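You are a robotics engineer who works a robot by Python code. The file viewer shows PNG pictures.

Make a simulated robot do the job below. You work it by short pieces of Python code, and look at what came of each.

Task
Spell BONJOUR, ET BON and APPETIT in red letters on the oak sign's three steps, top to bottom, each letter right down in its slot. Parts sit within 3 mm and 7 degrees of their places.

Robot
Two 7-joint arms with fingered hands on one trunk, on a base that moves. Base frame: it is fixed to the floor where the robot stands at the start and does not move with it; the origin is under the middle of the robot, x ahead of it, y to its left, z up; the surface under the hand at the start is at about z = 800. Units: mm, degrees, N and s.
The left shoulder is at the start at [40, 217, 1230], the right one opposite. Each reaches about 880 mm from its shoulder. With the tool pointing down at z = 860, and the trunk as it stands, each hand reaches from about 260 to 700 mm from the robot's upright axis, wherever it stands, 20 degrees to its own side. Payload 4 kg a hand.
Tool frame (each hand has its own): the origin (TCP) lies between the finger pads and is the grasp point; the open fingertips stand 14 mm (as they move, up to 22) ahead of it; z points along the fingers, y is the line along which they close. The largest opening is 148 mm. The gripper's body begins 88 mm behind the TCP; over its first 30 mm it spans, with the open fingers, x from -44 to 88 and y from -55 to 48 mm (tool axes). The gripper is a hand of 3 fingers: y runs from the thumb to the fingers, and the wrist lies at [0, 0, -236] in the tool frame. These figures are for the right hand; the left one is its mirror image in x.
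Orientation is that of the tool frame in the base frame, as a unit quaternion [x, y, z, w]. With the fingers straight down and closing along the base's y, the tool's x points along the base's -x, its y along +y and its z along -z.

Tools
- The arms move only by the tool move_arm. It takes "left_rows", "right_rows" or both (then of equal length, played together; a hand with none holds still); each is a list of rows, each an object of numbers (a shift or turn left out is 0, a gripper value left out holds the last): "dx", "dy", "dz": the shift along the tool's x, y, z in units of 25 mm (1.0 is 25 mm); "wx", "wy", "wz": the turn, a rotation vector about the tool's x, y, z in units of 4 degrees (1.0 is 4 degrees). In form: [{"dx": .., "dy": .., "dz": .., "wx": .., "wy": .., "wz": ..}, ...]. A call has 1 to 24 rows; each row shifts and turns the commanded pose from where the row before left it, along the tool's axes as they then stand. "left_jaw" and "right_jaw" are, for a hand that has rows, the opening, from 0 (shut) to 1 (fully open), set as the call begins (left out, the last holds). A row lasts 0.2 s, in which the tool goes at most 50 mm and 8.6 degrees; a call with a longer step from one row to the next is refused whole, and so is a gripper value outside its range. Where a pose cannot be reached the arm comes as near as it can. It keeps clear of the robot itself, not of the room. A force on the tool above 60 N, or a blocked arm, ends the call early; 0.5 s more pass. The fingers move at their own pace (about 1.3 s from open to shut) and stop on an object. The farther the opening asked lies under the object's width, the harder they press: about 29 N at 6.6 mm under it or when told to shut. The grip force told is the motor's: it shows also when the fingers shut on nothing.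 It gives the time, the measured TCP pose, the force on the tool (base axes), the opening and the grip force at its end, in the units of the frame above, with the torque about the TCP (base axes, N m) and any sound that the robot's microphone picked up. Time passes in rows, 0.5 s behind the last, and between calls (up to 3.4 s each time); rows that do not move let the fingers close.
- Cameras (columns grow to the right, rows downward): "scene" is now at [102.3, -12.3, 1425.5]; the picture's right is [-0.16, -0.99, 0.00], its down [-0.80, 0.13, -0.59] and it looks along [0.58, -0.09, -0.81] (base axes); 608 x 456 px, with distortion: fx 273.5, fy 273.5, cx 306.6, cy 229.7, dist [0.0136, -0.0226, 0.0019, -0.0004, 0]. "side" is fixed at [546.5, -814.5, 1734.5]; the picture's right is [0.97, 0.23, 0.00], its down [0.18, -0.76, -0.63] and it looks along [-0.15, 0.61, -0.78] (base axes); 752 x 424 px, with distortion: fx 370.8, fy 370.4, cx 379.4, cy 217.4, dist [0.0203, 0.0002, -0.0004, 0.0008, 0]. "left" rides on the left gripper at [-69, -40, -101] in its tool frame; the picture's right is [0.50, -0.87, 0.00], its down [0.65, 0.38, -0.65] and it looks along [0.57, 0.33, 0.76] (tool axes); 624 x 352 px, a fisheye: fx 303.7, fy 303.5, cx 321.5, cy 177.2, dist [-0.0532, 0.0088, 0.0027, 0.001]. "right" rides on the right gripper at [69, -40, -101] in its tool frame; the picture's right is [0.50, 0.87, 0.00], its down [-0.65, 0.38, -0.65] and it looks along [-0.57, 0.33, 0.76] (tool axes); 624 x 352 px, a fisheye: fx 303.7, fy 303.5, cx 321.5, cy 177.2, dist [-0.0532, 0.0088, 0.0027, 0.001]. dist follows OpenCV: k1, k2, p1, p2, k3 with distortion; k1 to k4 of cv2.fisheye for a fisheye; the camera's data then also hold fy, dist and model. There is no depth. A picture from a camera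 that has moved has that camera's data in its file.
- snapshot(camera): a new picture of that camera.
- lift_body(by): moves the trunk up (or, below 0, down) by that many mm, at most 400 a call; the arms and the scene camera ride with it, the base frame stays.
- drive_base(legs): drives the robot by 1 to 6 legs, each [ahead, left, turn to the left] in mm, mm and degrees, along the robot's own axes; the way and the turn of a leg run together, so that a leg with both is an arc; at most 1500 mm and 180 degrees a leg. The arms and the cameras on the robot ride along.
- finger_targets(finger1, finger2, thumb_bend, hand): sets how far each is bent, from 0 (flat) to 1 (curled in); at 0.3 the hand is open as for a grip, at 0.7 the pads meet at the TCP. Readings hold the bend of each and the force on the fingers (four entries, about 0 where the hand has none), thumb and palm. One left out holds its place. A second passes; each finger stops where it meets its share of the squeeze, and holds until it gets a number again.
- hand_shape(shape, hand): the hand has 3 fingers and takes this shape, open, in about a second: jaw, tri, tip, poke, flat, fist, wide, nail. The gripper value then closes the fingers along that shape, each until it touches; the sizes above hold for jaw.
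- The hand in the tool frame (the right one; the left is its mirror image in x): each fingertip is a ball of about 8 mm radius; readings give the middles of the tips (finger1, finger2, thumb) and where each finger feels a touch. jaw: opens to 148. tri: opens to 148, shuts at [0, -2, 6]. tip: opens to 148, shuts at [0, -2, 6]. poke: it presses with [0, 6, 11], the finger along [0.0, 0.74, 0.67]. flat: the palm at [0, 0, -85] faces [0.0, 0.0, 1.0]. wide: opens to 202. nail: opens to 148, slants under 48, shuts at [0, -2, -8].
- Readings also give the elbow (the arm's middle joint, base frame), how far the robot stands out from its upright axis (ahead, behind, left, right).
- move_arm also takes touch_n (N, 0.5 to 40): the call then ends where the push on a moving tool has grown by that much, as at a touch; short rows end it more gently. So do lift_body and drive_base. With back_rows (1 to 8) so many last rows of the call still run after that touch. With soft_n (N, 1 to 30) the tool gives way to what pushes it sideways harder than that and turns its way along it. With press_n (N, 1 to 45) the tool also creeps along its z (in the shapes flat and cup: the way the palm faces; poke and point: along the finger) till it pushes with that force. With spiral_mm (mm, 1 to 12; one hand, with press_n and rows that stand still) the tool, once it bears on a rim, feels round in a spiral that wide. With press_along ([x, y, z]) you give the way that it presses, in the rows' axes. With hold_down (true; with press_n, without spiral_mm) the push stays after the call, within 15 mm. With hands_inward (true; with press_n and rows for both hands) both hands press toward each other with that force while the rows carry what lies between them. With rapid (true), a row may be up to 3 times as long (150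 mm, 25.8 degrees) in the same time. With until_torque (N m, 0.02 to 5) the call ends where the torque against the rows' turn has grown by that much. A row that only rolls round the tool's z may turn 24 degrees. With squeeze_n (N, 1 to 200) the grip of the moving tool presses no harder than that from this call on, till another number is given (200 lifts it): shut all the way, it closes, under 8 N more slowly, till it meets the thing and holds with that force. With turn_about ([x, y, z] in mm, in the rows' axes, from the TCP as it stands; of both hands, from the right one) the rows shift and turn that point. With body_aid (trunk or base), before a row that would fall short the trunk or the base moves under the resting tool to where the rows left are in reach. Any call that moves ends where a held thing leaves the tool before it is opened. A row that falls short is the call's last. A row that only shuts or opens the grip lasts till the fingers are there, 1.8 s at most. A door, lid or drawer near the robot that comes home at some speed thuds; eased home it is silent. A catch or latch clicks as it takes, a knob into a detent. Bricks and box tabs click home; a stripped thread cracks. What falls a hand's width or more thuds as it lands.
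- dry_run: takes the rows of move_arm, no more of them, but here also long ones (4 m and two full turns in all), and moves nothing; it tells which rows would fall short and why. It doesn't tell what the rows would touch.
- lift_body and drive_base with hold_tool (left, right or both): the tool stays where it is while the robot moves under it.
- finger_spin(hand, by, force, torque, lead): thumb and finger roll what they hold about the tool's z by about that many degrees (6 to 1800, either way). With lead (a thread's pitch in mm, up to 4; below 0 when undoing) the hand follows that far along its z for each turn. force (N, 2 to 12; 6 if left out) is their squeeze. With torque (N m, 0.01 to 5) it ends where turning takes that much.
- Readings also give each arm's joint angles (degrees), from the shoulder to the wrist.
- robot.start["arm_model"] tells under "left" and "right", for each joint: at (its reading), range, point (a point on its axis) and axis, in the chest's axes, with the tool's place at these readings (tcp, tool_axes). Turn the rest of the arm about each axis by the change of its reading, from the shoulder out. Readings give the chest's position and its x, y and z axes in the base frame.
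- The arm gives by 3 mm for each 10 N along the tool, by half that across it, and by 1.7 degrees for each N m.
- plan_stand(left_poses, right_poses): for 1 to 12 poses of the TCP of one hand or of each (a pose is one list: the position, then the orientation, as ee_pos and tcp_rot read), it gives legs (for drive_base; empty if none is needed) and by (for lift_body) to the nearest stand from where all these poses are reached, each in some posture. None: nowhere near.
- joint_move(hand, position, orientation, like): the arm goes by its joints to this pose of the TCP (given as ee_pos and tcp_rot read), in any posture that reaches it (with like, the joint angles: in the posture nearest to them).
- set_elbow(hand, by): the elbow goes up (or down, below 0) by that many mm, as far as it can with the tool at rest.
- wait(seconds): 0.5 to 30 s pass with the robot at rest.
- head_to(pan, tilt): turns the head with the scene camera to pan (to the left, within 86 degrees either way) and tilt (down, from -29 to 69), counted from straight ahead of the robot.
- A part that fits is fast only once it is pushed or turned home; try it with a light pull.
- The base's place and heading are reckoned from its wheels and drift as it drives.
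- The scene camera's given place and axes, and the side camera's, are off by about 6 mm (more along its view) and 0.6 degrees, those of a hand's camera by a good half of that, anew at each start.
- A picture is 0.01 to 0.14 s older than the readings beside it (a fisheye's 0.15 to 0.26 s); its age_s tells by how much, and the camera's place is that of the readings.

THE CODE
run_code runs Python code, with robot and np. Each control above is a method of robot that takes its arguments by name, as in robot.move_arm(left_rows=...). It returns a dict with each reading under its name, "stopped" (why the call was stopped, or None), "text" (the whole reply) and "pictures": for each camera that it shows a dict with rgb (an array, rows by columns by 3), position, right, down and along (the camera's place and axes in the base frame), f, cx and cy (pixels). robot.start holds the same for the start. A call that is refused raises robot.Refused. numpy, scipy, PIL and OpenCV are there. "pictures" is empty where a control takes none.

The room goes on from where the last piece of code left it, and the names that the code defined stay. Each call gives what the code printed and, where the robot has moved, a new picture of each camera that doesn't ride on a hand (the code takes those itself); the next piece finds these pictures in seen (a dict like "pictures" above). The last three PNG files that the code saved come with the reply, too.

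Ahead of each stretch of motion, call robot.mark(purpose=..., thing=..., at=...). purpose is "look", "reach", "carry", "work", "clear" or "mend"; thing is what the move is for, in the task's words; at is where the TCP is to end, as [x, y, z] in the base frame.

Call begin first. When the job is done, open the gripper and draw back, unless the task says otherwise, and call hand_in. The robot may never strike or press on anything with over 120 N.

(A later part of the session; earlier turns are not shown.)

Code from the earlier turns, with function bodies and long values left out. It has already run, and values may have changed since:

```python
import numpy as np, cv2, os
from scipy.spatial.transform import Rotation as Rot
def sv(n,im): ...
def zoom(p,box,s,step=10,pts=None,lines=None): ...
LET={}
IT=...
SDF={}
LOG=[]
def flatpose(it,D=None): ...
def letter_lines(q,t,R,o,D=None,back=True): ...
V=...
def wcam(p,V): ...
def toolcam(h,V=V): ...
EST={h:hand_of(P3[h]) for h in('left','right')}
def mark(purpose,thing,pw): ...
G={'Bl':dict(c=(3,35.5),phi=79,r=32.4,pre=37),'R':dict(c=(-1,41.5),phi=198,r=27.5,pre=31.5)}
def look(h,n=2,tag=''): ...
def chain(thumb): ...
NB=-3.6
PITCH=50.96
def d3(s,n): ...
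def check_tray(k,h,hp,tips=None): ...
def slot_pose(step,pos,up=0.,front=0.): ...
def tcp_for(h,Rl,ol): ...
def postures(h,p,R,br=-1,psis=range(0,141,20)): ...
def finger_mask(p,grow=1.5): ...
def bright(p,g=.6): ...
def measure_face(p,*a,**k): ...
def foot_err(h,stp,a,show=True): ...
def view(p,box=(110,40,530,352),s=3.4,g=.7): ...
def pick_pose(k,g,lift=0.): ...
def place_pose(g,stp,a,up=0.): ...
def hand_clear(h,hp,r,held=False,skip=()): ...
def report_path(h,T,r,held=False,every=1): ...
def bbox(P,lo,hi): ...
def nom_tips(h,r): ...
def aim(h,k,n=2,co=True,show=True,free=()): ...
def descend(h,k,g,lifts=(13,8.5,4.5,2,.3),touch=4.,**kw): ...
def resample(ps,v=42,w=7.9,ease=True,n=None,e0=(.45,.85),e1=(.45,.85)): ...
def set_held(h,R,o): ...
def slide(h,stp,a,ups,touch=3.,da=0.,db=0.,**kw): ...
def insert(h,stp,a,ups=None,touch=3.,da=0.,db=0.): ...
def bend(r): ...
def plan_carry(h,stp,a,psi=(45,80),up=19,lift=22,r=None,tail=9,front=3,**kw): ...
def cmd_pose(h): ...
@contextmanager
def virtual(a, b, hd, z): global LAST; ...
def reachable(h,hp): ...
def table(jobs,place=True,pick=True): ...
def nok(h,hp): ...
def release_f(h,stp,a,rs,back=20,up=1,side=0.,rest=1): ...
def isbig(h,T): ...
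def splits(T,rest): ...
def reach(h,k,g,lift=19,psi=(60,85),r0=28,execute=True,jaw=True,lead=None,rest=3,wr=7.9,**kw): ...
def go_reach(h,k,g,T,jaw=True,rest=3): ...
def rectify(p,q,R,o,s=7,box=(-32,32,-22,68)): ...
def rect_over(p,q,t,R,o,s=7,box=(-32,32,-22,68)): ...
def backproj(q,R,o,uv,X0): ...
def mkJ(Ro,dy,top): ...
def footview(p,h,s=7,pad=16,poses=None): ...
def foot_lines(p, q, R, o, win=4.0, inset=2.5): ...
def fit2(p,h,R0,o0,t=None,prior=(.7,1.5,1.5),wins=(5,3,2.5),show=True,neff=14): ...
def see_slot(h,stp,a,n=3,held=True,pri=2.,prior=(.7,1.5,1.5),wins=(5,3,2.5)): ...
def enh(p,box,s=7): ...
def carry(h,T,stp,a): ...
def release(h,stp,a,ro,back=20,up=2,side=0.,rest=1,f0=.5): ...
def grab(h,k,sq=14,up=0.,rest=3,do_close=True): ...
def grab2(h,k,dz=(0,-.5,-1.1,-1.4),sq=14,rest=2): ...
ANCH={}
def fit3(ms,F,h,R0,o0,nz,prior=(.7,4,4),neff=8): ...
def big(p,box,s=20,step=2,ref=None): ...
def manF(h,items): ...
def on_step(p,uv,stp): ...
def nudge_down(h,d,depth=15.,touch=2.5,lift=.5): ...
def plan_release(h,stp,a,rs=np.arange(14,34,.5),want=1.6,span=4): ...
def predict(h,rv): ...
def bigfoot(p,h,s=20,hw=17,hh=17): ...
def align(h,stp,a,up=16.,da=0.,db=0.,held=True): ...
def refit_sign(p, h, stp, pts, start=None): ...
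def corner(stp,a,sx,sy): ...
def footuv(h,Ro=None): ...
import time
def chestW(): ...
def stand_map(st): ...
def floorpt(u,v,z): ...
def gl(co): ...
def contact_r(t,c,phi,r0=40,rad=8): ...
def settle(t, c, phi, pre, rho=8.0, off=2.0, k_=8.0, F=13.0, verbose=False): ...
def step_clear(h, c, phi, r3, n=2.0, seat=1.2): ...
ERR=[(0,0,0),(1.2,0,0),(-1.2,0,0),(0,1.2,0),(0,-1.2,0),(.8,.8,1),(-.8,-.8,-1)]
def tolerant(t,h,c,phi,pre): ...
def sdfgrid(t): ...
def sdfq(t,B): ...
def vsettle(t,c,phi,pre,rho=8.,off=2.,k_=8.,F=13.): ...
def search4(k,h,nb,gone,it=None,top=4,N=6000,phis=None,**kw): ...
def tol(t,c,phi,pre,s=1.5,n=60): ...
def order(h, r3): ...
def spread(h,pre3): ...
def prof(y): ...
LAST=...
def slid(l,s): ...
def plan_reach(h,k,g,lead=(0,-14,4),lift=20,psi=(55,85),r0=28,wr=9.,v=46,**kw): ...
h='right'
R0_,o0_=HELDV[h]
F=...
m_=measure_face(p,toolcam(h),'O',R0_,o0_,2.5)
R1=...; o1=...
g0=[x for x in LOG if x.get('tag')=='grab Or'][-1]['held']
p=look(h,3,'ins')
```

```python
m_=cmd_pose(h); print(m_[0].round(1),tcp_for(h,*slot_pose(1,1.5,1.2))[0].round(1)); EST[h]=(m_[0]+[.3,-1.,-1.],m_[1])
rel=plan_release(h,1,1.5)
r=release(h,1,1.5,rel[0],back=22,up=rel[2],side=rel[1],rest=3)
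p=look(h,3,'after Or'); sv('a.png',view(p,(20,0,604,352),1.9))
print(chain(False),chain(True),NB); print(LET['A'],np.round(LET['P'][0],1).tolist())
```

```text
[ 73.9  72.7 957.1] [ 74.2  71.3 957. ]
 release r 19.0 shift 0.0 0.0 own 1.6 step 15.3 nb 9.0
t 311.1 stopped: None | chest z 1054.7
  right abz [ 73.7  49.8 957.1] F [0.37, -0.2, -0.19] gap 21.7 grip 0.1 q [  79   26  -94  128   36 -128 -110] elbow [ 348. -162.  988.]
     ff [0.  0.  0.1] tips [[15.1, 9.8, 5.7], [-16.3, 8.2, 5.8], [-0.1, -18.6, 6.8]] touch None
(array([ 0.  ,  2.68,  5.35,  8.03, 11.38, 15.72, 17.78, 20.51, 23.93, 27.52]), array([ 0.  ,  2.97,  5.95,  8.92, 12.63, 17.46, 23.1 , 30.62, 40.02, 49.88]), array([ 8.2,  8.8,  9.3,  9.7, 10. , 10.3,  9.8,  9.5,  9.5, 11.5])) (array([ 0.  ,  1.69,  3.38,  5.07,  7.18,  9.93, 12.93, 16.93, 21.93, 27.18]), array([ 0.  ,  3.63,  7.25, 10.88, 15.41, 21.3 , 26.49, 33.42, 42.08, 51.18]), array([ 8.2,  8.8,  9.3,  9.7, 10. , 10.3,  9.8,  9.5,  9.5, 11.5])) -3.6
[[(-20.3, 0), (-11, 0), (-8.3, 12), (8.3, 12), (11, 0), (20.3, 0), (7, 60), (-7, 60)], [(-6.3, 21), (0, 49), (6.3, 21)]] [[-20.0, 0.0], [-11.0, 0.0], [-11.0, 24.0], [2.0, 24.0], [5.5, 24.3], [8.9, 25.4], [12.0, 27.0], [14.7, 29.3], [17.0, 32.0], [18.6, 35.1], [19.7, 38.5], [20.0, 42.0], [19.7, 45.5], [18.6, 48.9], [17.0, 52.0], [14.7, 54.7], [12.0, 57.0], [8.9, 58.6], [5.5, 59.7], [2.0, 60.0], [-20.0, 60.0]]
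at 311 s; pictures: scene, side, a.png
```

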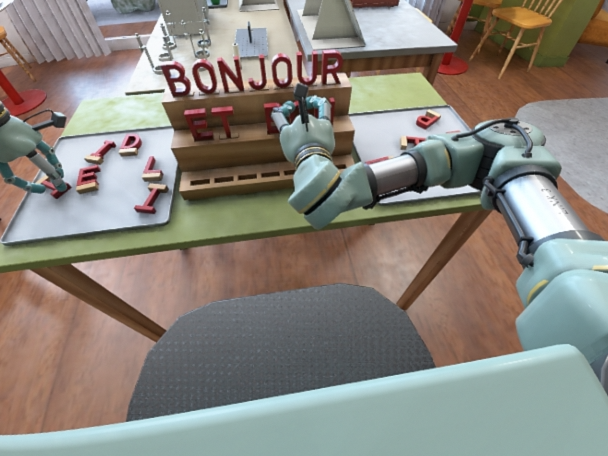

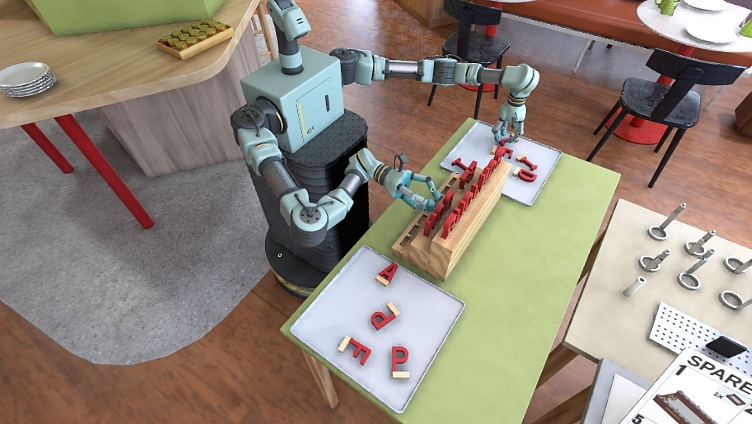

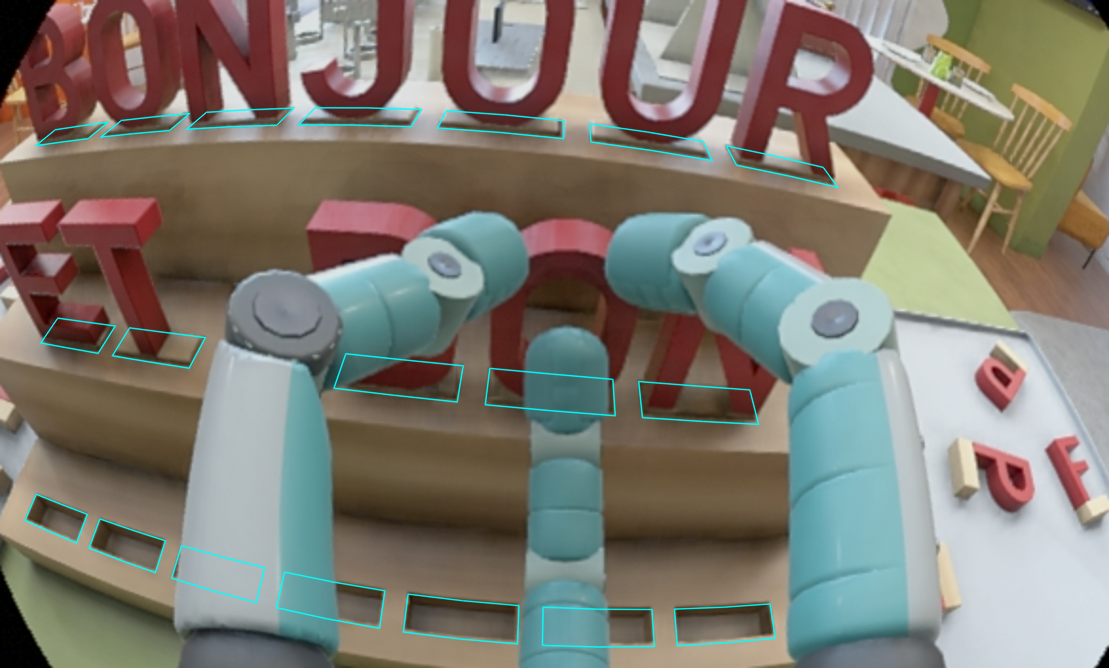

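```python
def fclear(h,t,c,phi,r3,nb,n=2.,seat=1.2,ups=(0,4,8,12,16)):
    # per finger (thumb,+120,+240): clearance to the step, to the neighbours (over the way down) and to the own letter
    out=[]
    for i in range(3):
        dr,dn,rho=chain(i==0); a=np.radians(phi+120*i); X=np.array(c)+(r3[i]+dr)[:,None]*[np.cos(a),np.sin(a)]; nn=n-5.5+dn
        stp=(bbox(np.c_[X,nn],[-300,-200,-60],[300,-seat,13.7])-rho).min()
        nbc=min([(d3(SDF[tt](X[:7]+[-off,u]),nn[:7]-.5)-rho[:7]).min() for tt,off in zip(nb,(-PITCH,PITCH)) if tt for u in ups]+[30])
        out.append((stp,nbc,(d3(SDF[t](X[:7]),nn[:7])-rho[:7]).min()))
    return np.round(out,1)
def opt_grip(h,t,nb,cx,cy,phis,top=6,s=1.2):
    C=np.array([(x,y,ph) for x in cx for y in cy for ph in phis],float); pre=[]
    rs=np.arange(60,5,-.5)
    for i in range(3):
        a=np.radians(C[:,2]+120*i); v=sdfq(t,C[:,None,:2]+rs[None,:,None]*np.c_[np.cos(a),np.sin(a)][:,None])[0]; v[:,:]=np.where((C[:,1,None]+rs*np.sin(a)[:,None])<13,99,v); pre.append(rs[np.argmax(v<8,1)]+1.5)
    pre=np.array(pre).T; res=[vsettle(t,C[:,:2]+e[:2],C[:,2]+e[2],pre+1.5) for e in np.array(ERR,float)*[s/1.2,s/1.2,1]]; out=[]
    for j in range(len(C)):
        if min(r_[3][j].min() for r_ in res)<3: continue
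        fc=np.array([fclear(h,t,r_[0][j],r_[1][j],r_[2][j],nb) for r_ in res]); rot=max(abs(r_[1][j]-C[j,2]) for r_ in res)
        out.append((min(fc[:,:,0].min()+1,fc[:,:,1].min())+.3*min(fc[0,:,0].min()+1,fc[0,:,1].min())-.1*rot,C[j],res[0][0][j].round(1),res[0][1][j].round(1),res[0][2][j].round(1),res[0][3][j].round(0),'step',fc[0,:,0].min(),fc[:,:,0].min(),'nb',fc[0,:,1],fc[:,:,1].min(),'rot',round(rot,1)))
    out.sort(key=lambda x:-x[0])
    for x in out[:top]: print(round(x[0],1),*x[1:])
t0=time.time()
print('P(-1)'); opt_grip('right','P',(None,'E'),np.arange(-6,12.1,2),np.arange(39,53,1.5),(175,180,184,188))
print('P(-2)'); opt_grip('right','P',('A','P'),np.arange(-12,8.1,2),np.arange(42,58,1.5),(175,180,184,188)); print(time.time()-t0)
```

```text
P(-1)
1.0 [ -2.  45. 188.] [-2.9 45.2] 190.2 [23.5 28.6 21.7] [10. 14. 12.] step 2.2 0.1 nb [30.   1.7 17.7] 0.7 rot 2.5
0.9 [  0.  45. 188.] [-0.3 45.5] 188.6 [25.5 27.3 21.2] [12. 14. 11.] step 2.8 1.4 nb [30.   0.9 14.7] 0.8 rot 1.9
0.7 [  0.  45. 184.] [-0.2 45.3] 186.2 [25.4 27.1 21.5] [13. 14. 11.] step 1.6 -0.5 nb [30.   1.9 13.4] 0.7 rot 3.8
0.7 [ -6.   49.5 188. ] [-7.2 49.3] 191.2 [19.3 34.4 17.3] [ 9. 15. 12.] step 2.5 0.3 nb [30.   1.7 23.5] 0.6 rot 4.3
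0.5 [ -4.   46.5 188. ] [-5.2 46.5] 188.0 [21.6 30.9 20.6] [ 7. 14. 12.] step 0.6 0.3 nb [30.   3.3 19.3] 0.6 rot 5.3
0.5 [ -2.   46.5 188. ] [-2.5 46.8] 190.4 [23.5 29.6 20.2] [12. 14. 11.] step 3.2 -0.1 nb [30.   0.7 18. ] 0.6 rot 2.9
P(-2)
0.9 [-10.   55.5 188. ] [-11.   55.6] 189.6 [15.3 41.7 10.8] [ 9. 15. 12.] step 2.2 0.3 nb [ 3.   1.8 28.5] 0.6 rot 2.6
0.9 [  0.  45. 188.] [-0.3 45.5] 188.6 [25.5 27.3 21.2] [12. 14. 11.] step 2.8 1.4 nb [ 1.5  0.9 14.7] 0.8 rot 1.9
0.8 [ -8.   52.5 188. ] [-9.1 52.4] 190.2 [17.5 38.1 14.2] [ 8. 14. 12.] step 2.2 0.2 nb [ 2.2  1.7 25.8] 0.6 rot 3.3
0.7 [ -2.  45. 188.] [-2.9 45.2] 190.2 [23.5 28.6 21.7] [10. 14. 12.] step 2.2 0.1 nb [ 1.   1.7 17.7] 0.7 rot 2.5
0.7 [ -6.   49.5 188. ] [-7.2 49.3] 191.2 [19.3 34.4 17.3] [ 9. 15. 12.] step 2.5 0.3 nb [ 1.7  1.7 23.5] 0.6 rot 4.3
0.6 [  0.  45. 184.] [-0.2 45.3] 186.2 [25.4 27.1 21.5] [13. 14. 11.] step 1.6 -0.5 nb [ 1.7  1.9 13.4] 0.7 rot 3.8
11.334838628768921
at 311 s; pictures: none, as the robot has not moved
```

```python
h='right'; k='P2'; g=G[k]=dict(c=(0,45),phi=186,r=25,pre=33)
print(check_tray(k,h,pick_pose(k,g),nom_tips(h,33)),contact_r('P',(0,45),186,36))
postures(h,*place_pose(g,0,-1),psis=range(55,115,10))
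T=plan_reach(h,k,g,lead=(4,-14,3),r0=24,psi=(60,85),wr=8.4,v=42)
```

```text
(array([8.8, 3.2, 4.7]), [[13.4, 75.1, -5.4], [19.4, 18.3, -5.4], [-32.8, 41.6, -5.4]]) [(28.0, [-27.8, 42.1], 30.7), (29.5, [17.3, 21.1], -3.1), (23.9, [9.7, 66.8], 60.0)]
  psi 55 [  48.    6.  -81.  112.   -2. -118. -164.] margin 8.0 clear (9, 21)
  psi 65 [  55.    7.  -88.  112.    9. -127. -151.] margin 21.0 clear (18, 21)
  psi 75 [  62.    7.  -96.  112.   20. -135. -138.] margin 29.0 clear (28, 21)
  psi 85 [  69.    5. -104.  112.   33. -143. -123.] margin 21.0 clear (34, 21)
  psi 95 [  76.    3. -111.  112.   46. -150. -109.] margin 14.0 clear (34, 21)
  psi 105 [  83.    0. -118.  112.   58. -155.  -95.] margin 9.0 clear (34, 21)
cost 20.1 {'rows': 13.3, 'len': 5.0, 'joints': 1.8} psi 68 extra 0 q [  84   37  -65   48  118 -129 -113] x [-13 -39  33  -2 -12 -10   0 -29 -13   4   1   0   2  -1   1   0   0   0]
0 [ 84  38 958] z [ 0.02  1.   -0.08] [  77   28  -92  131   38 -131 -109] psi 86 arm (71, 89) hand (23.1, '@Or') err 0
3 [181  30 928] z [ 0.17  0.92 -0.35] [  73   39  -79  135   59 -135 -101] psi 79 arm (101, 88) hand (24.7, 'sign') err 0
6 [261  47 902] z [ 0.27  0.74 -0.62] [  75   46  -71  124   78 -128  -99] psi 77 arm (146, 65) hand (44.9, 'sign') err 0
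9 [320  70 883] z [ 0.27  0.48 -0.84] [  78   46  -67  104   95 -124 -103] psi 74 arm (152, 75) hand (41.6, 'A') err 0
12 [365  85 868] z [ 0.15  0.2  -0.97] [  82   43  -65   77  110 -125 -107] psi 71 arm (151, 98) hand (34.2, 'P2') err 1
15 [397  91 845] z [ 0.    0.01 -1.  ] [  83   37  -64   50  117 -128 -113] psi 68 arm (142, 78) hand (14.3, 'P2') err 1
16 [398  91 837] z [-0. -0. -1.] [  83   37  -64   49  116 -127 -114] psi 68 arm (141, 70) hand (6.6, 'P2') err 1
min clearance (24.6, '@Or') rows 17 min margin [87. 51. 55.  9. 47. 29. 58.] max step 11.0 arm [71 64]
at 311 s; pictures: scene, side
```

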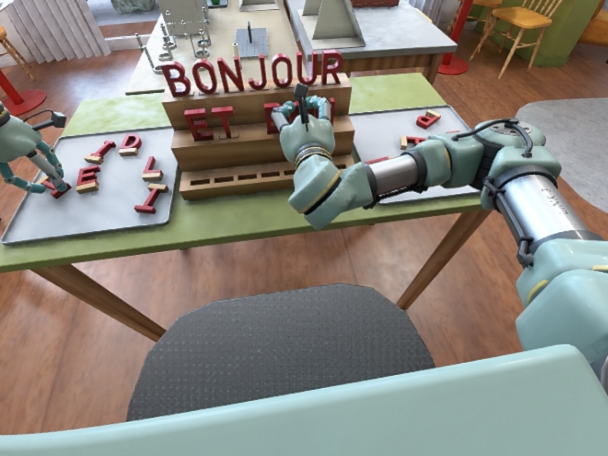

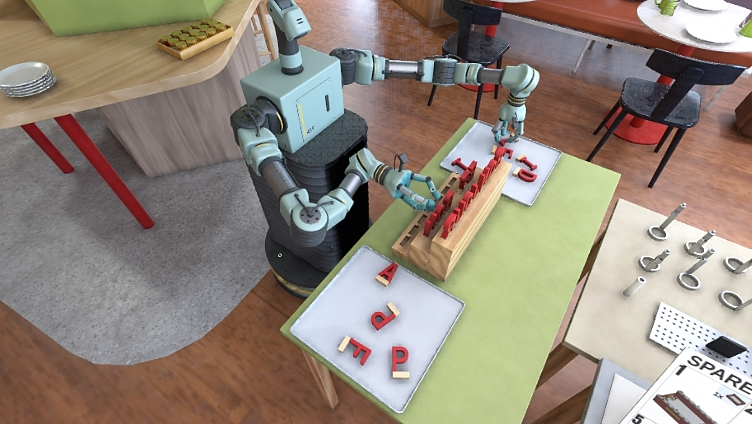

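```python
g['pre']=32; go_reach(h,k,g,T,jaw=True,rest=0)
h='left'; k='T2'; g=G[k]; EST[h]=cmd_pose(h)
p=aim(h,k,n=3); sv('a.png',view(p,s=2.2)); sv('b.png',rect_over(p,wcam(p,V),'T',*flatpose(IT[k]),7,box=(-45,45,-25,85)))
tp=np.array(LAST[h+'_fingertips']); print('hand vs pick pose',(EST[h][0]-pick_pose(k,g)[0]).round(1)); print(check_tray(k,h,pick_pose(k,g),tp))
```

```text
t 315.5 stopped: None | chest z 1051.8
  right abz [397.8  90.  836.7] F [0.3, 0.1, -0.6] gap 48.5 grip 0.1 q [  84   37  -67   49  118 -126 -114] elbow [ 411. -189. 1031.]
     ff [0.1 0.1 0. ] tips [[28.4, 16.5, 6.2], [-27.9, 16.2, 6.2], [-0.3, -31.6, 6.5]] touch None
 aim [('T2', 114, 0.16), ('E1', 47, 0.26)] 
   pic [-0.3  0.4  1.8  0.1 -0.2 -0. ] sd [0.4 0.7 0.6] off plan [-1.2  0.7  0.1] [ 0.2 -0.  -0.1] letter moved {'T2': array([ 0.4,  0.4, -0.1])}
hand vs pick pose [-1.6  1.4 19.9]
(array([3.7, 3. , 6.6]), [[-20.2, 39.2, -5.2], [20.3, 39.9, -5.4], [-0.1, 74.9, -4.7]])
at 316 s; pictures: scene, side, a.png, b.png
```

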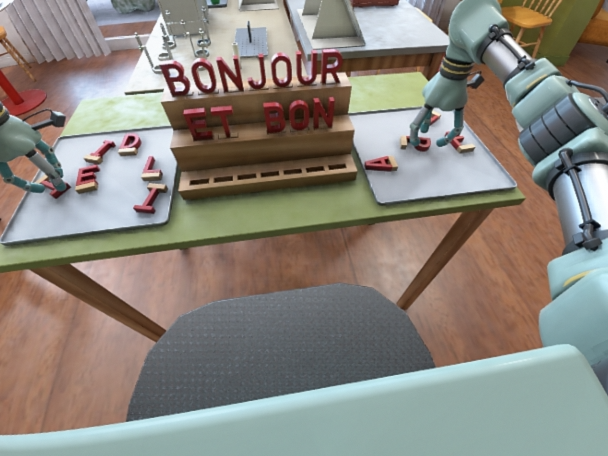

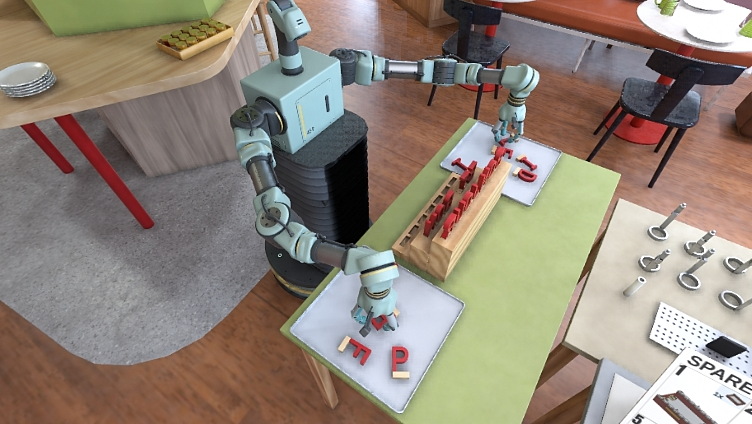

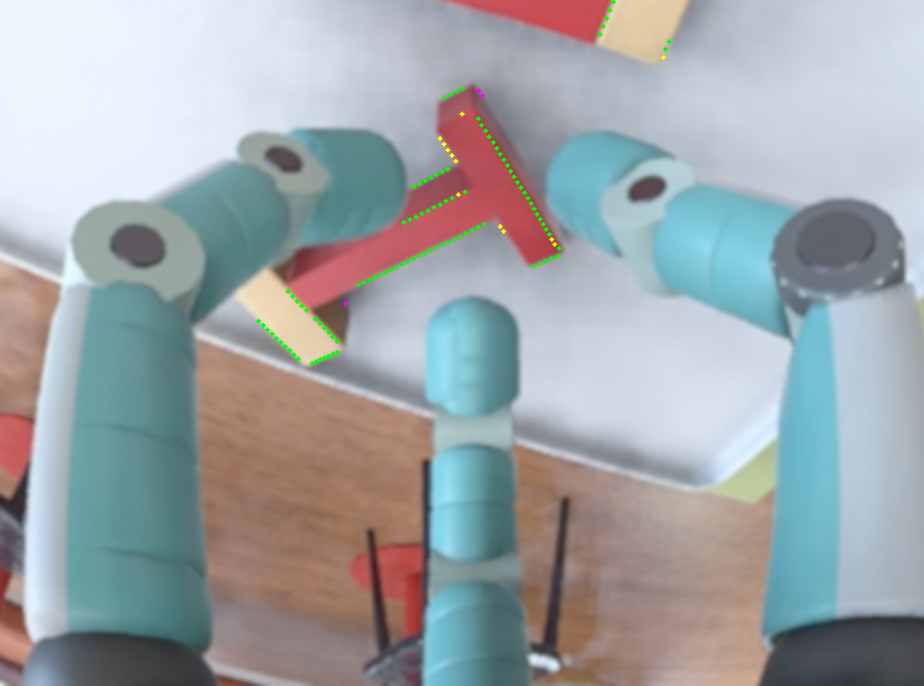

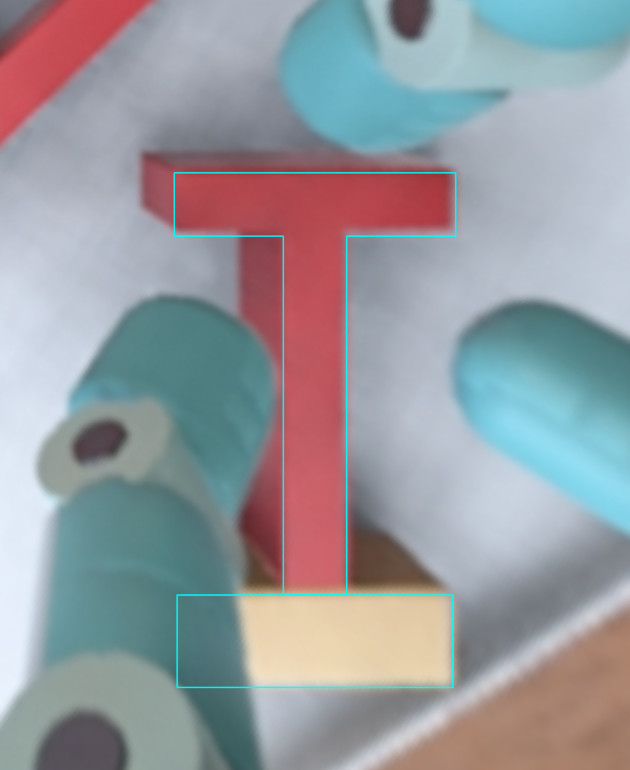

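```python
g['c']=(0,51); mark('reach','letter T',pick_pose(k,g)[0])
r=descend(h,k,g,lifts=(15.5,11,6.5,3.2,1.5))
if not r['stopped']:
    p=grab2(h,k,dz=(-.1,-.5,-.9,-1.2),sq=12)
    postures(h,*tcp_for(h,*slot_pose(0,3,1.2)),psis=range(70,120,10))
    T=plan_carry(h,0,3,psi=(88,100),up=19,gens=100,cmin=24,wr=11)
```

```text
t 316.9 stopped: None | chest z 1051.8
  left abz [-471.5   69.   818.8] F [-0.2, 1.0, 0.5] gap 31.5 grip 0.0 q [  79   43  -58   48  113 -127  104] elbow [-448. -211. 1015.]
     ff [0.  0.8 0.1] tips [[-20.2, 12.3, 5.8], [20.1, 11.8, 5.9], [-0.1, -23.4, 5.3]] touch [None, [20.1, 11.5, 14.9], None]
t 319.2 stopped: None | chest z 1051.8
  left abz [-471.8   69.4  819.3] F [-0.03, -0.15, 1.01] gap 13.5 grip 11.4 q [  78   43  -58   49  113 -127  104] elbow [-448. -211. 1015.]
     ff [ 9.2 10.6 13.5] tips [[-9.6, 6.9, 4.3], [9.0, 6.2, 5.4], [-0.2, -13.2, 5.3]] touch [[-7.2, 5.0, 4.6], [7.3, 4.0, 6.9], [-0.1, -9.5, 5.8]]
 grab T2 [('E1', 148)] hand off plan [-0.2 -0.6  0.5]
   shift in closing [-0.2 -1.6  0. ] [0.  0.  0.7]
 fit2 red 27 pts 0.10 px bias 0.4/-0.2 foot [('bot', -0.4), ('bot', 0.4), ('top', 0.0), ('top', 0.0), ('R', 0.0)] moved [0.6 0.9 0.2] [ 0.1 -0.1 -0.4]
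   TCP in letter [ 1.  52.6  0.7] tips in letter [[-8.7, 45.8, -3.7], [9.9, 46.2, -4.5], [1.1, 65.8, -4.7]] bend [0.68, 0.69, 0.66]
  psi 70 [  62.  -10.  -93.   94.   19. -130.  -48.] margin 13.0 clear (-6, 31)
  psi 80 [  68.  -11. -100.   94.   31. -136.  -36.] margin 12.0 clear (10, 31)
  psi 90 [  75.  -12. -106.   94.   43. -141.  -24.] margin 11.0 clear (26, 31)
  psi 100 [  81.  -15. -113.   94.   53. -143.  -14.] margin 8.0 clear (41, 31)
  psi 110 [  87.  -17. -119.   94.   61. -143.   -6.] margin 6.0 clear (41, 31)
cost 34.5 {'rows': 22.2, 'len': 9.3, 'joints': 2.9, 'bend': 0.1} psi 100 extra 1 q [  84  -15 -111   97   58 -146  -13] x [-58 -55  79  -3  14  10  46  17 -19  -1  12  -1  -4   7   8  -3  -1  -4]
0 [-472   70  825] z [-0. -0. -1.] [  79   43  -58   49  113 -128  104] psi 65 arm (149, 55) hand (6.6, 'table') err 0
3 [-457   65  846] z [-0.14  0.06 -0.99] [  78   46  -59   66  112 -132  100] psi 67 arm (154, 76) hand (14.0, 'E1') err 0
6 [-422   55  862] z [-0.32  0.21 -0.93] [  76   48  -61   87  107 -136   89] psi 70 arm (155, 86) hand (25.1, 'E1') err 0
9 [-370   39  883] z [-0.4   0.42 -0.81] [  74   49  -63  108  102 -141   78] psi 72 arm (155, 95) hand (55.7, 'table') err 0
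12 [-299   18  906] z [-0.35  0.65 -0.68] [  73   47  -65  126   97 -146   65] psi 73 arm (149, 98) hand (44.0, 'sign') err 1
15 [-201    8  925] z [-0.18  0.81 -0.55] [  72   38  -67  135   90 -150   45] psi 72 arm (128, 107) hand (34.0, '@E2') err 1
18 [-82   9 931] z [-0.04  0.91 -0.4 ] [  72   23  -76  133   74 -151   21] psi 73 arm (90, 86) hand (42.6, '@Tr') err 1
21 [ 41  13 923] z [ 0.01  0.98 -0.21] [  79    6  -95  119   62 -149    3] psi 85 arm (50, 90) hand (22.7, 'sign') err 1
24 [143  11 912] z [ 0.01  1.   -0.03] [  84  -12 -109  100   59 -147  -10] psi 99 arm (40, 61) hand (14.3, 'sign') err 1
26 [154  13 902] z [ 0.02  1.   -0.01] [  84  -15 -112   96   57 -144  -12] psi 103 arm (45, 49) hand (5.4, 'sign') err 1
min clearance (5.4, 'sign') rows 27 min margin [86.  8. 35.  8. 49. 12. 67.] max step 9.0
at 319 s; pictures: scene, side, b.png
```

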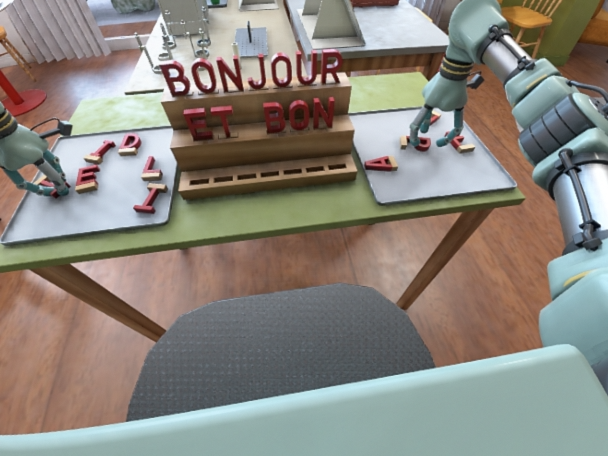

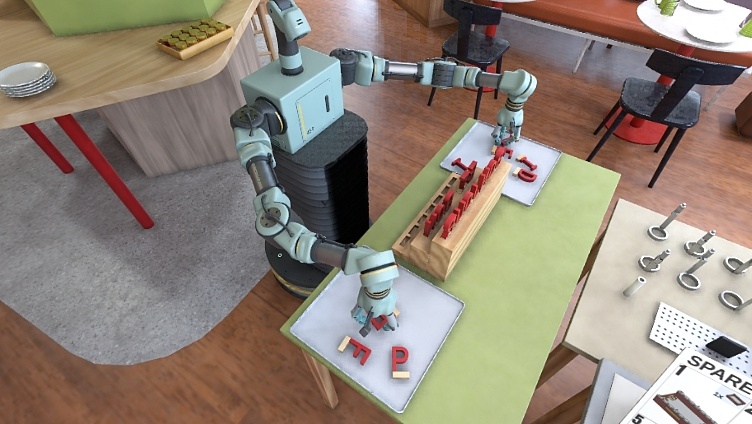

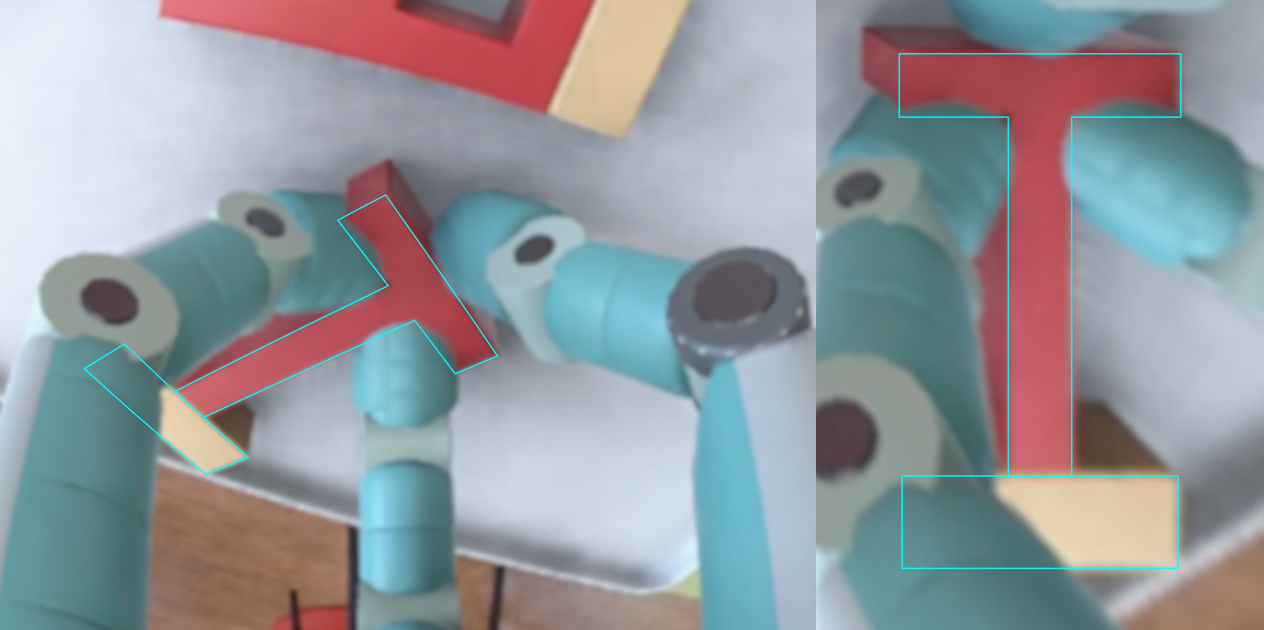

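```python
def fit24(h,T,w0=8.4,n=24):
    if len(T)<=n: return T
    for f in np.arange(1,1.8,.04):
        X=resample([EST[h]]+T,v=min(42*f,49),w=w0*f,e0=(.15,.35,.7),e1=(.12,.3,.6,.9))
        if len(X)<=n: return X
    return T
T=fit24(h,T,11); tr=np.linalg.norm(np.array(LAST[h+'_fingertips'])[:,:2],axis=1); Q=report_path(h,T,tr,held=True,every=6); print(len(T),np.abs(np.diff(Q,axis=0)).max(),min(hand_clear(h,hp,tr,True) for hp in T[3:-2]))
p=carry(h,T,0,3)
```

```text
0 [-472   70  825] z [-0. -0. -1.] [  79   43  -58   49  113 -128  104] psi 65 arm (149, 56) hand (7.5, 'table') err 0
6 [-411   52  867] z [-0.35  0.26 -0.9 ] [  76   49  -61   93  106 -137   86] psi 70 arm (155, 88) hand (30.4, 'E1') err 0
12 [-248   10  918] z [-0.26  0.75 -0.61] [  73   43  -66  133   93 -149   55] psi 73 arm (139, 100) hand (20.9, 'sign') err 1
18 [ 22  13 925] z [ 0.01  0.97 -0.24] [  78    9  -92  122   63 -150    5] psi 83 arm (55, 94) hand (25.4, 'sign') err 1
23 [154  13 902] z [ 0.02  1.   -0.01] [  84  -15 -113   96   58 -144  -12] psi 103 arm (45, 49) hand (5.4, 'sign') err 1
24 9.642609310187488 (14.4, 'E1')
t 325.9 stopped: None | chest z 1054.1
  left abz [155.   13.  902.5] F [-0.41, 0.14, 0.04] gap 12.9 grip 11.6 q [  84  -15 -113   96   58 -144  -12] elbow [-101. -153. 1010.]
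     ff [ 9.4 10.8 13.7] tips [[-10.3, 6.0, 4.6], [9.9, 4.8, 4.8], [-0.2, -13.2, 5.3]] touch [[-7.8, 2.9, 6.3], [8.3, 1.8, 6.3], [0.7, -7.8, 4.9]]
 fit2 red 27 pts 0.13 px bias 0.9/-0.1 foot [('bot', 0.9), ('bot', -1.2), ('top', 0.1), ('top', -0.1), ('R', 0.1)] moved [ 2.4 -0.8  1.2] [ 1.6  1.1 -2.4]
 sign 77 pts 0.05 px pic [-1.1  1.7  0.7 -0.   0.  -0. ] sd [0.6 0.5 0.4] off plan [ 0.8 -2.  -1.8]
    foot bottom vs slot mouth (a,b,z) [2.7 0.7 5.3] tilt about a,b,z [ 2.2 -1.1 -0.9]
at 326 s; pictures: scene, side, b.png, a.png
```

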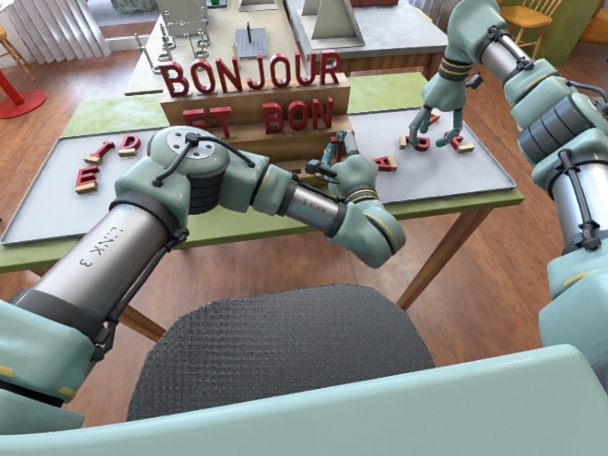

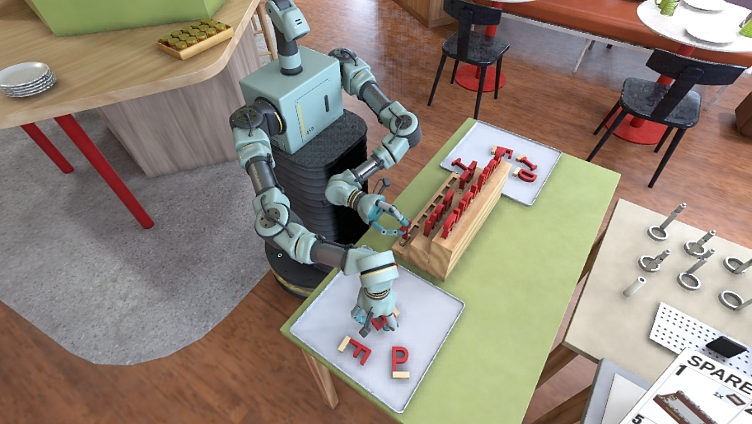

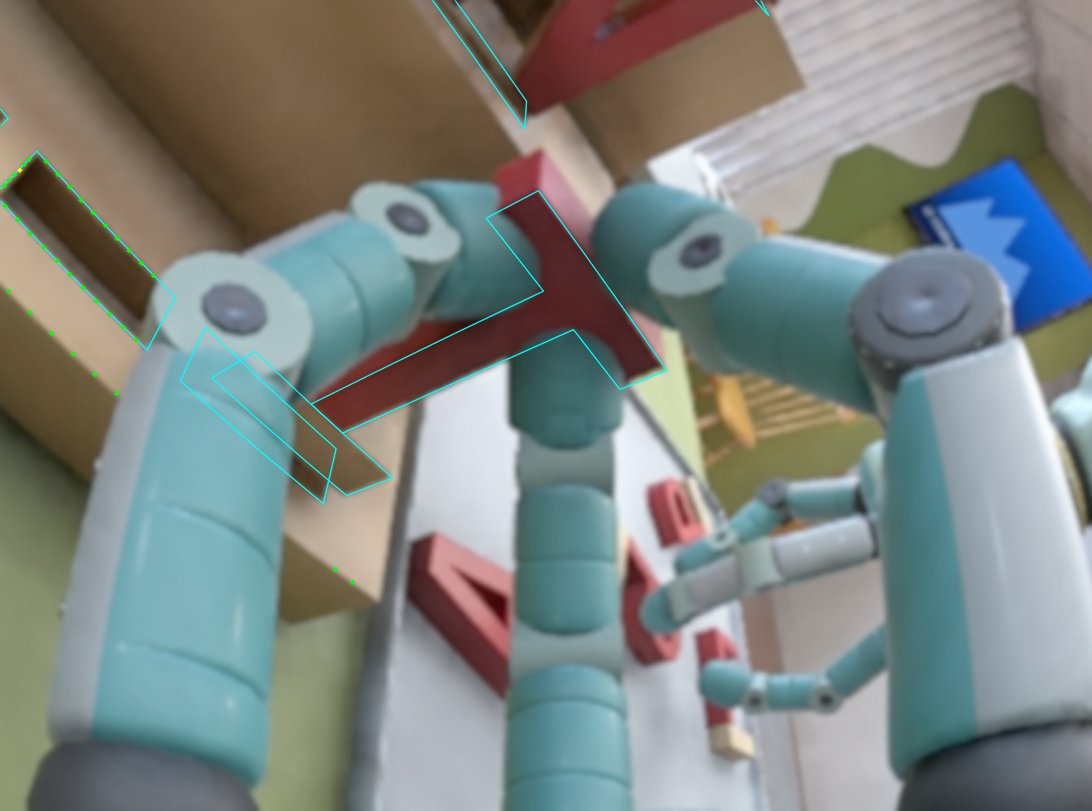

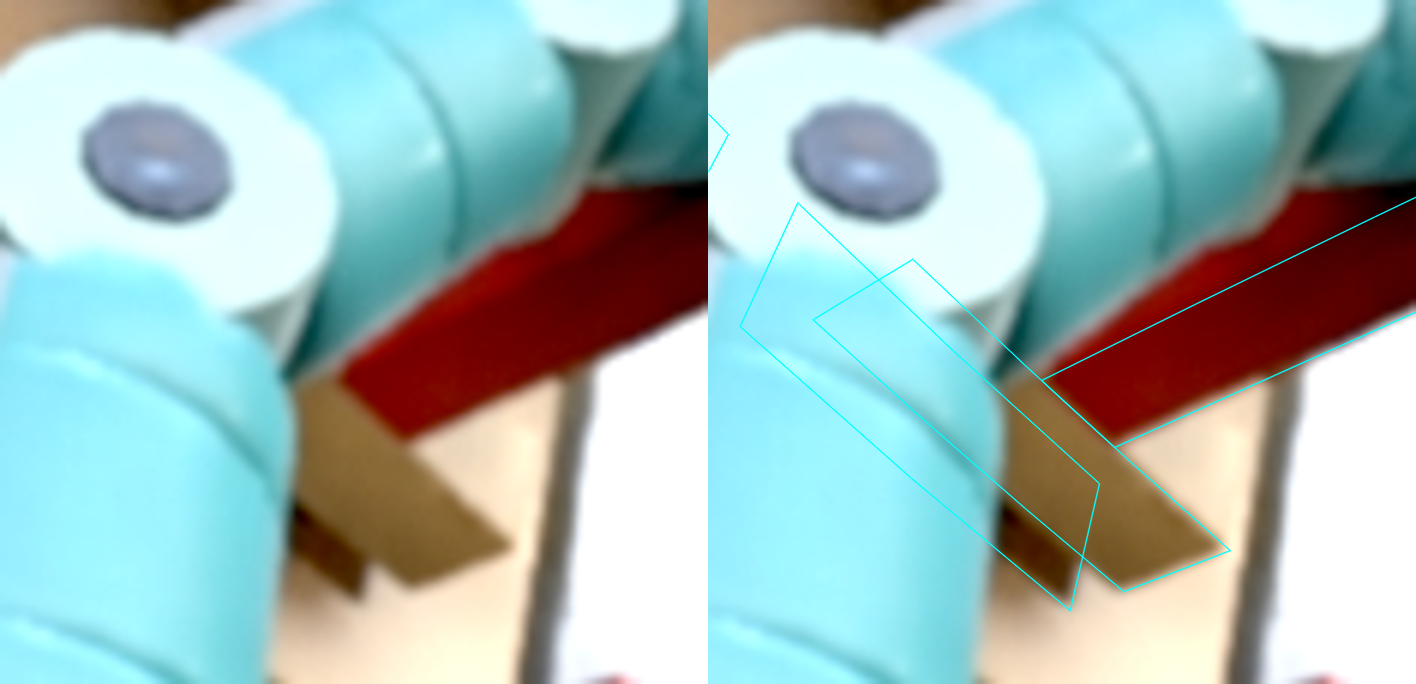

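```python
pg=[x for x in LOG if x.get('tag')=='grab T2'][-1]; print(footuv(h,pg['held'][1:]),footuv(h))
def cmp(pg,p,box,s=9,Ro=None):
    t=IT[pg['held'][0]][0]; Ls=letter_lines(toolcam(p['cam']),t,*(Ro or pg['held'][1:3]),back=False)
    return np.hstack([zoom(bright(x,.7),box,s,4,lines=Ls) for x in(pg,p)])
sv('a.png',cmp(pg,p,(205,180,280,245),10)); sv('b.png',cmp(pg,p,(285,90,380,205),8))
```

```text
[[202.9, 176.9], [256.0, 225.6], [237.9, 232.9]] [[207.7, 174.7], [260.5, 223.3], [242.8, 230.1]]
at 326 s; pictures: a.png, b.png
```

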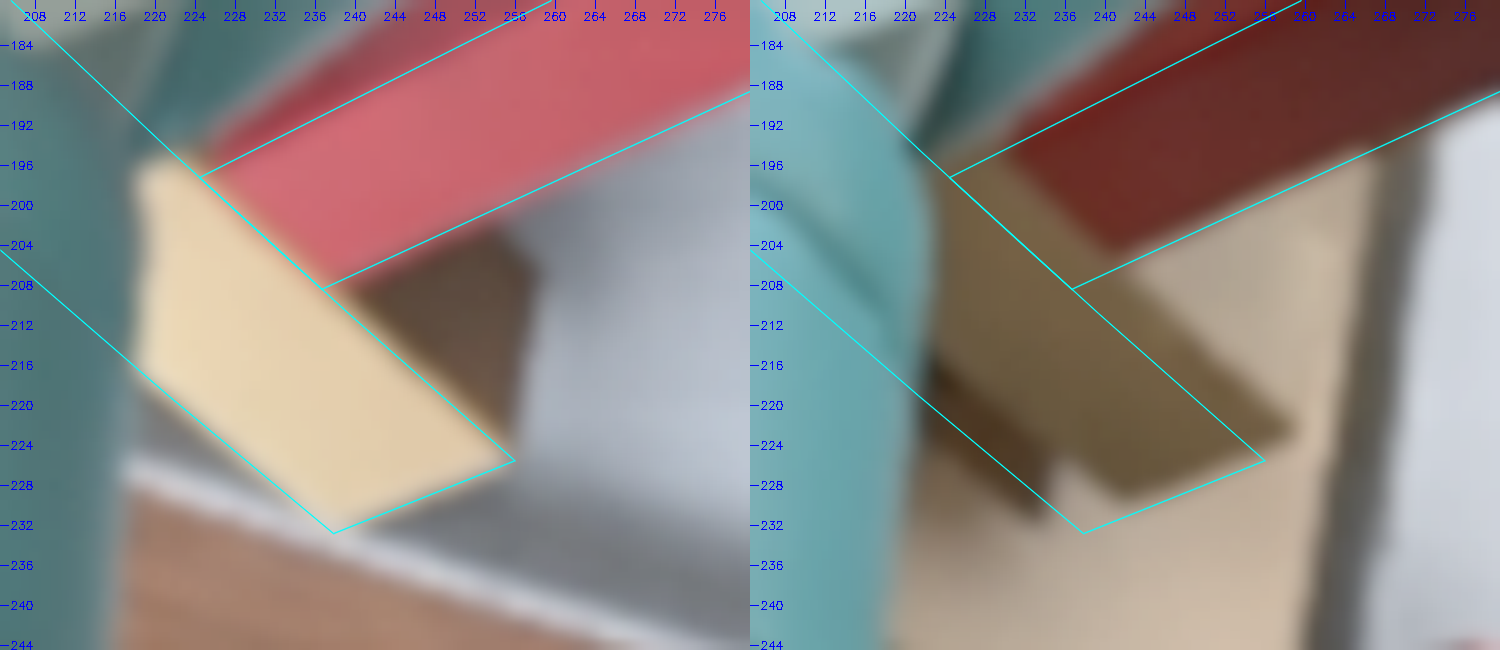

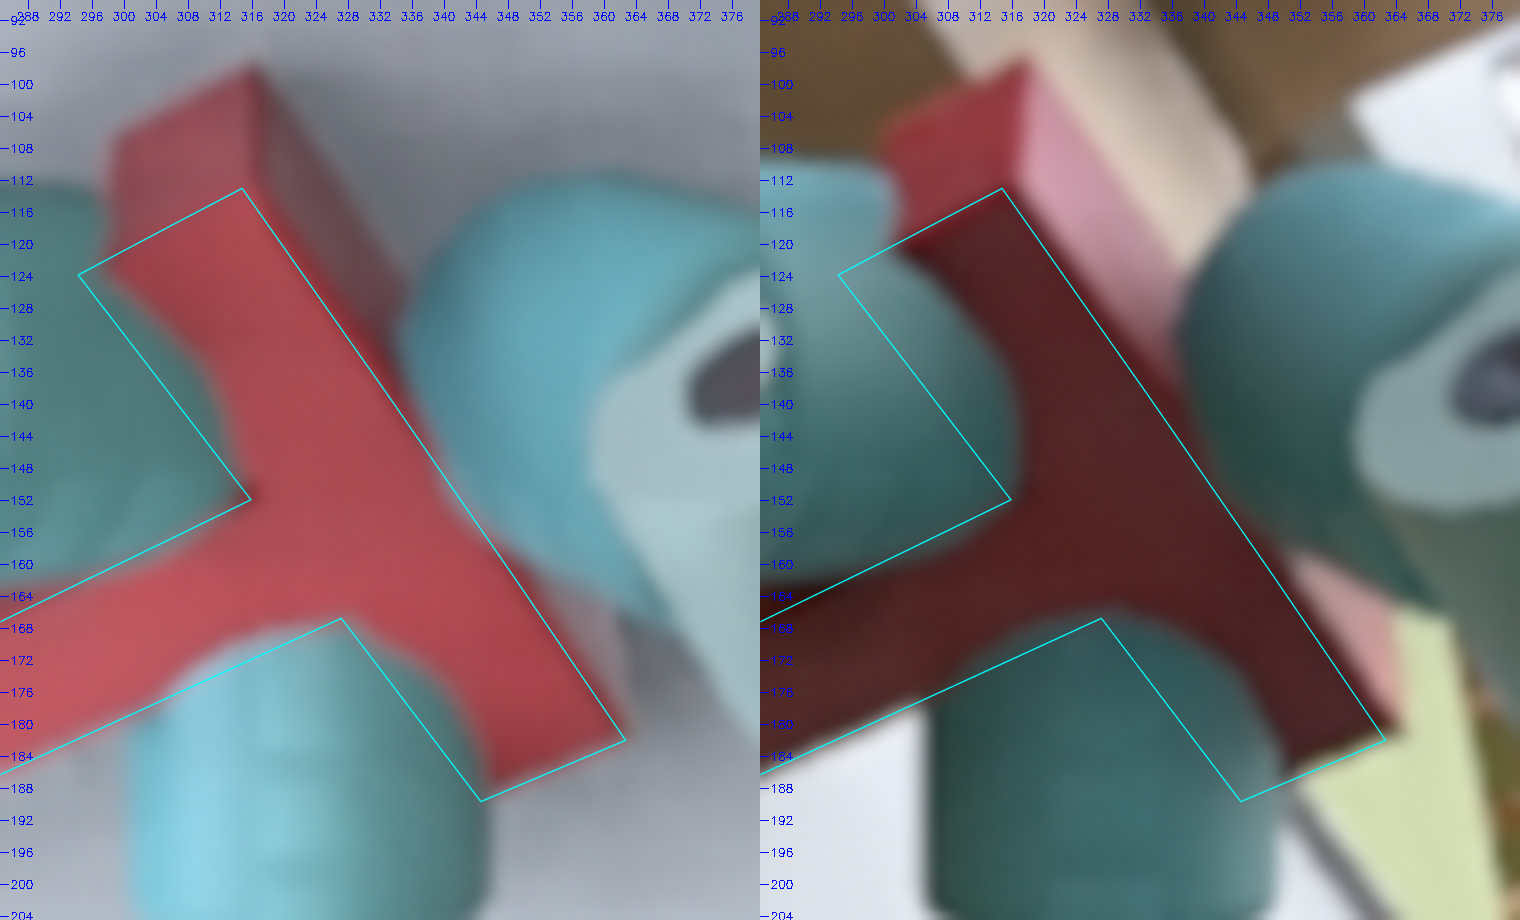

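```python
p=align(h,0,3,up=15.8)
```

```text
t 327.0 stopped: None | chest z 1054.1
  left abz [153.6  15.4 899.6] F [0.16, 0.0, 0.23] gap 12.9 grip 12.0 q [  84  -15 -112   96   60 -143  -13] elbow [-100. -152. 1012.]
     ff [ 9.9 10.4 14.5] tips [[-11.1, 5.4, 4.5], [9.9, 4.8, 4.8], [-0.4, -14.1, 4.9]] touch [[-8.7, 2.4, 6.4], [7.6, 1.9, 8.4], [-0.3, -8.8, 7.0]]
 fit2 red 28 pts 0.10 px bias 0.2/0.1 foot [('bot', 0.1), ('bot', -0.2), ('top', 0.5), ('top', -0.4), ('R', -0.0)] moved [-0.6  0.9 -0.4] [-1.   0.4  0.9]
 sign 77 pts 0.06 px pic [-0.5  0.8 -0.7 -0.  -0.1  0.1] sd [0.5 0.5 0.4] off plan [0.2 0.  0.6]
    foot bottom vs slot mouth (a,b,z) [-1.1 -1.   3.5] tilt about a,b,z [-0.5  0.4  1.1]
at 327 s; pictures: scene, side, a.png, b.png
```

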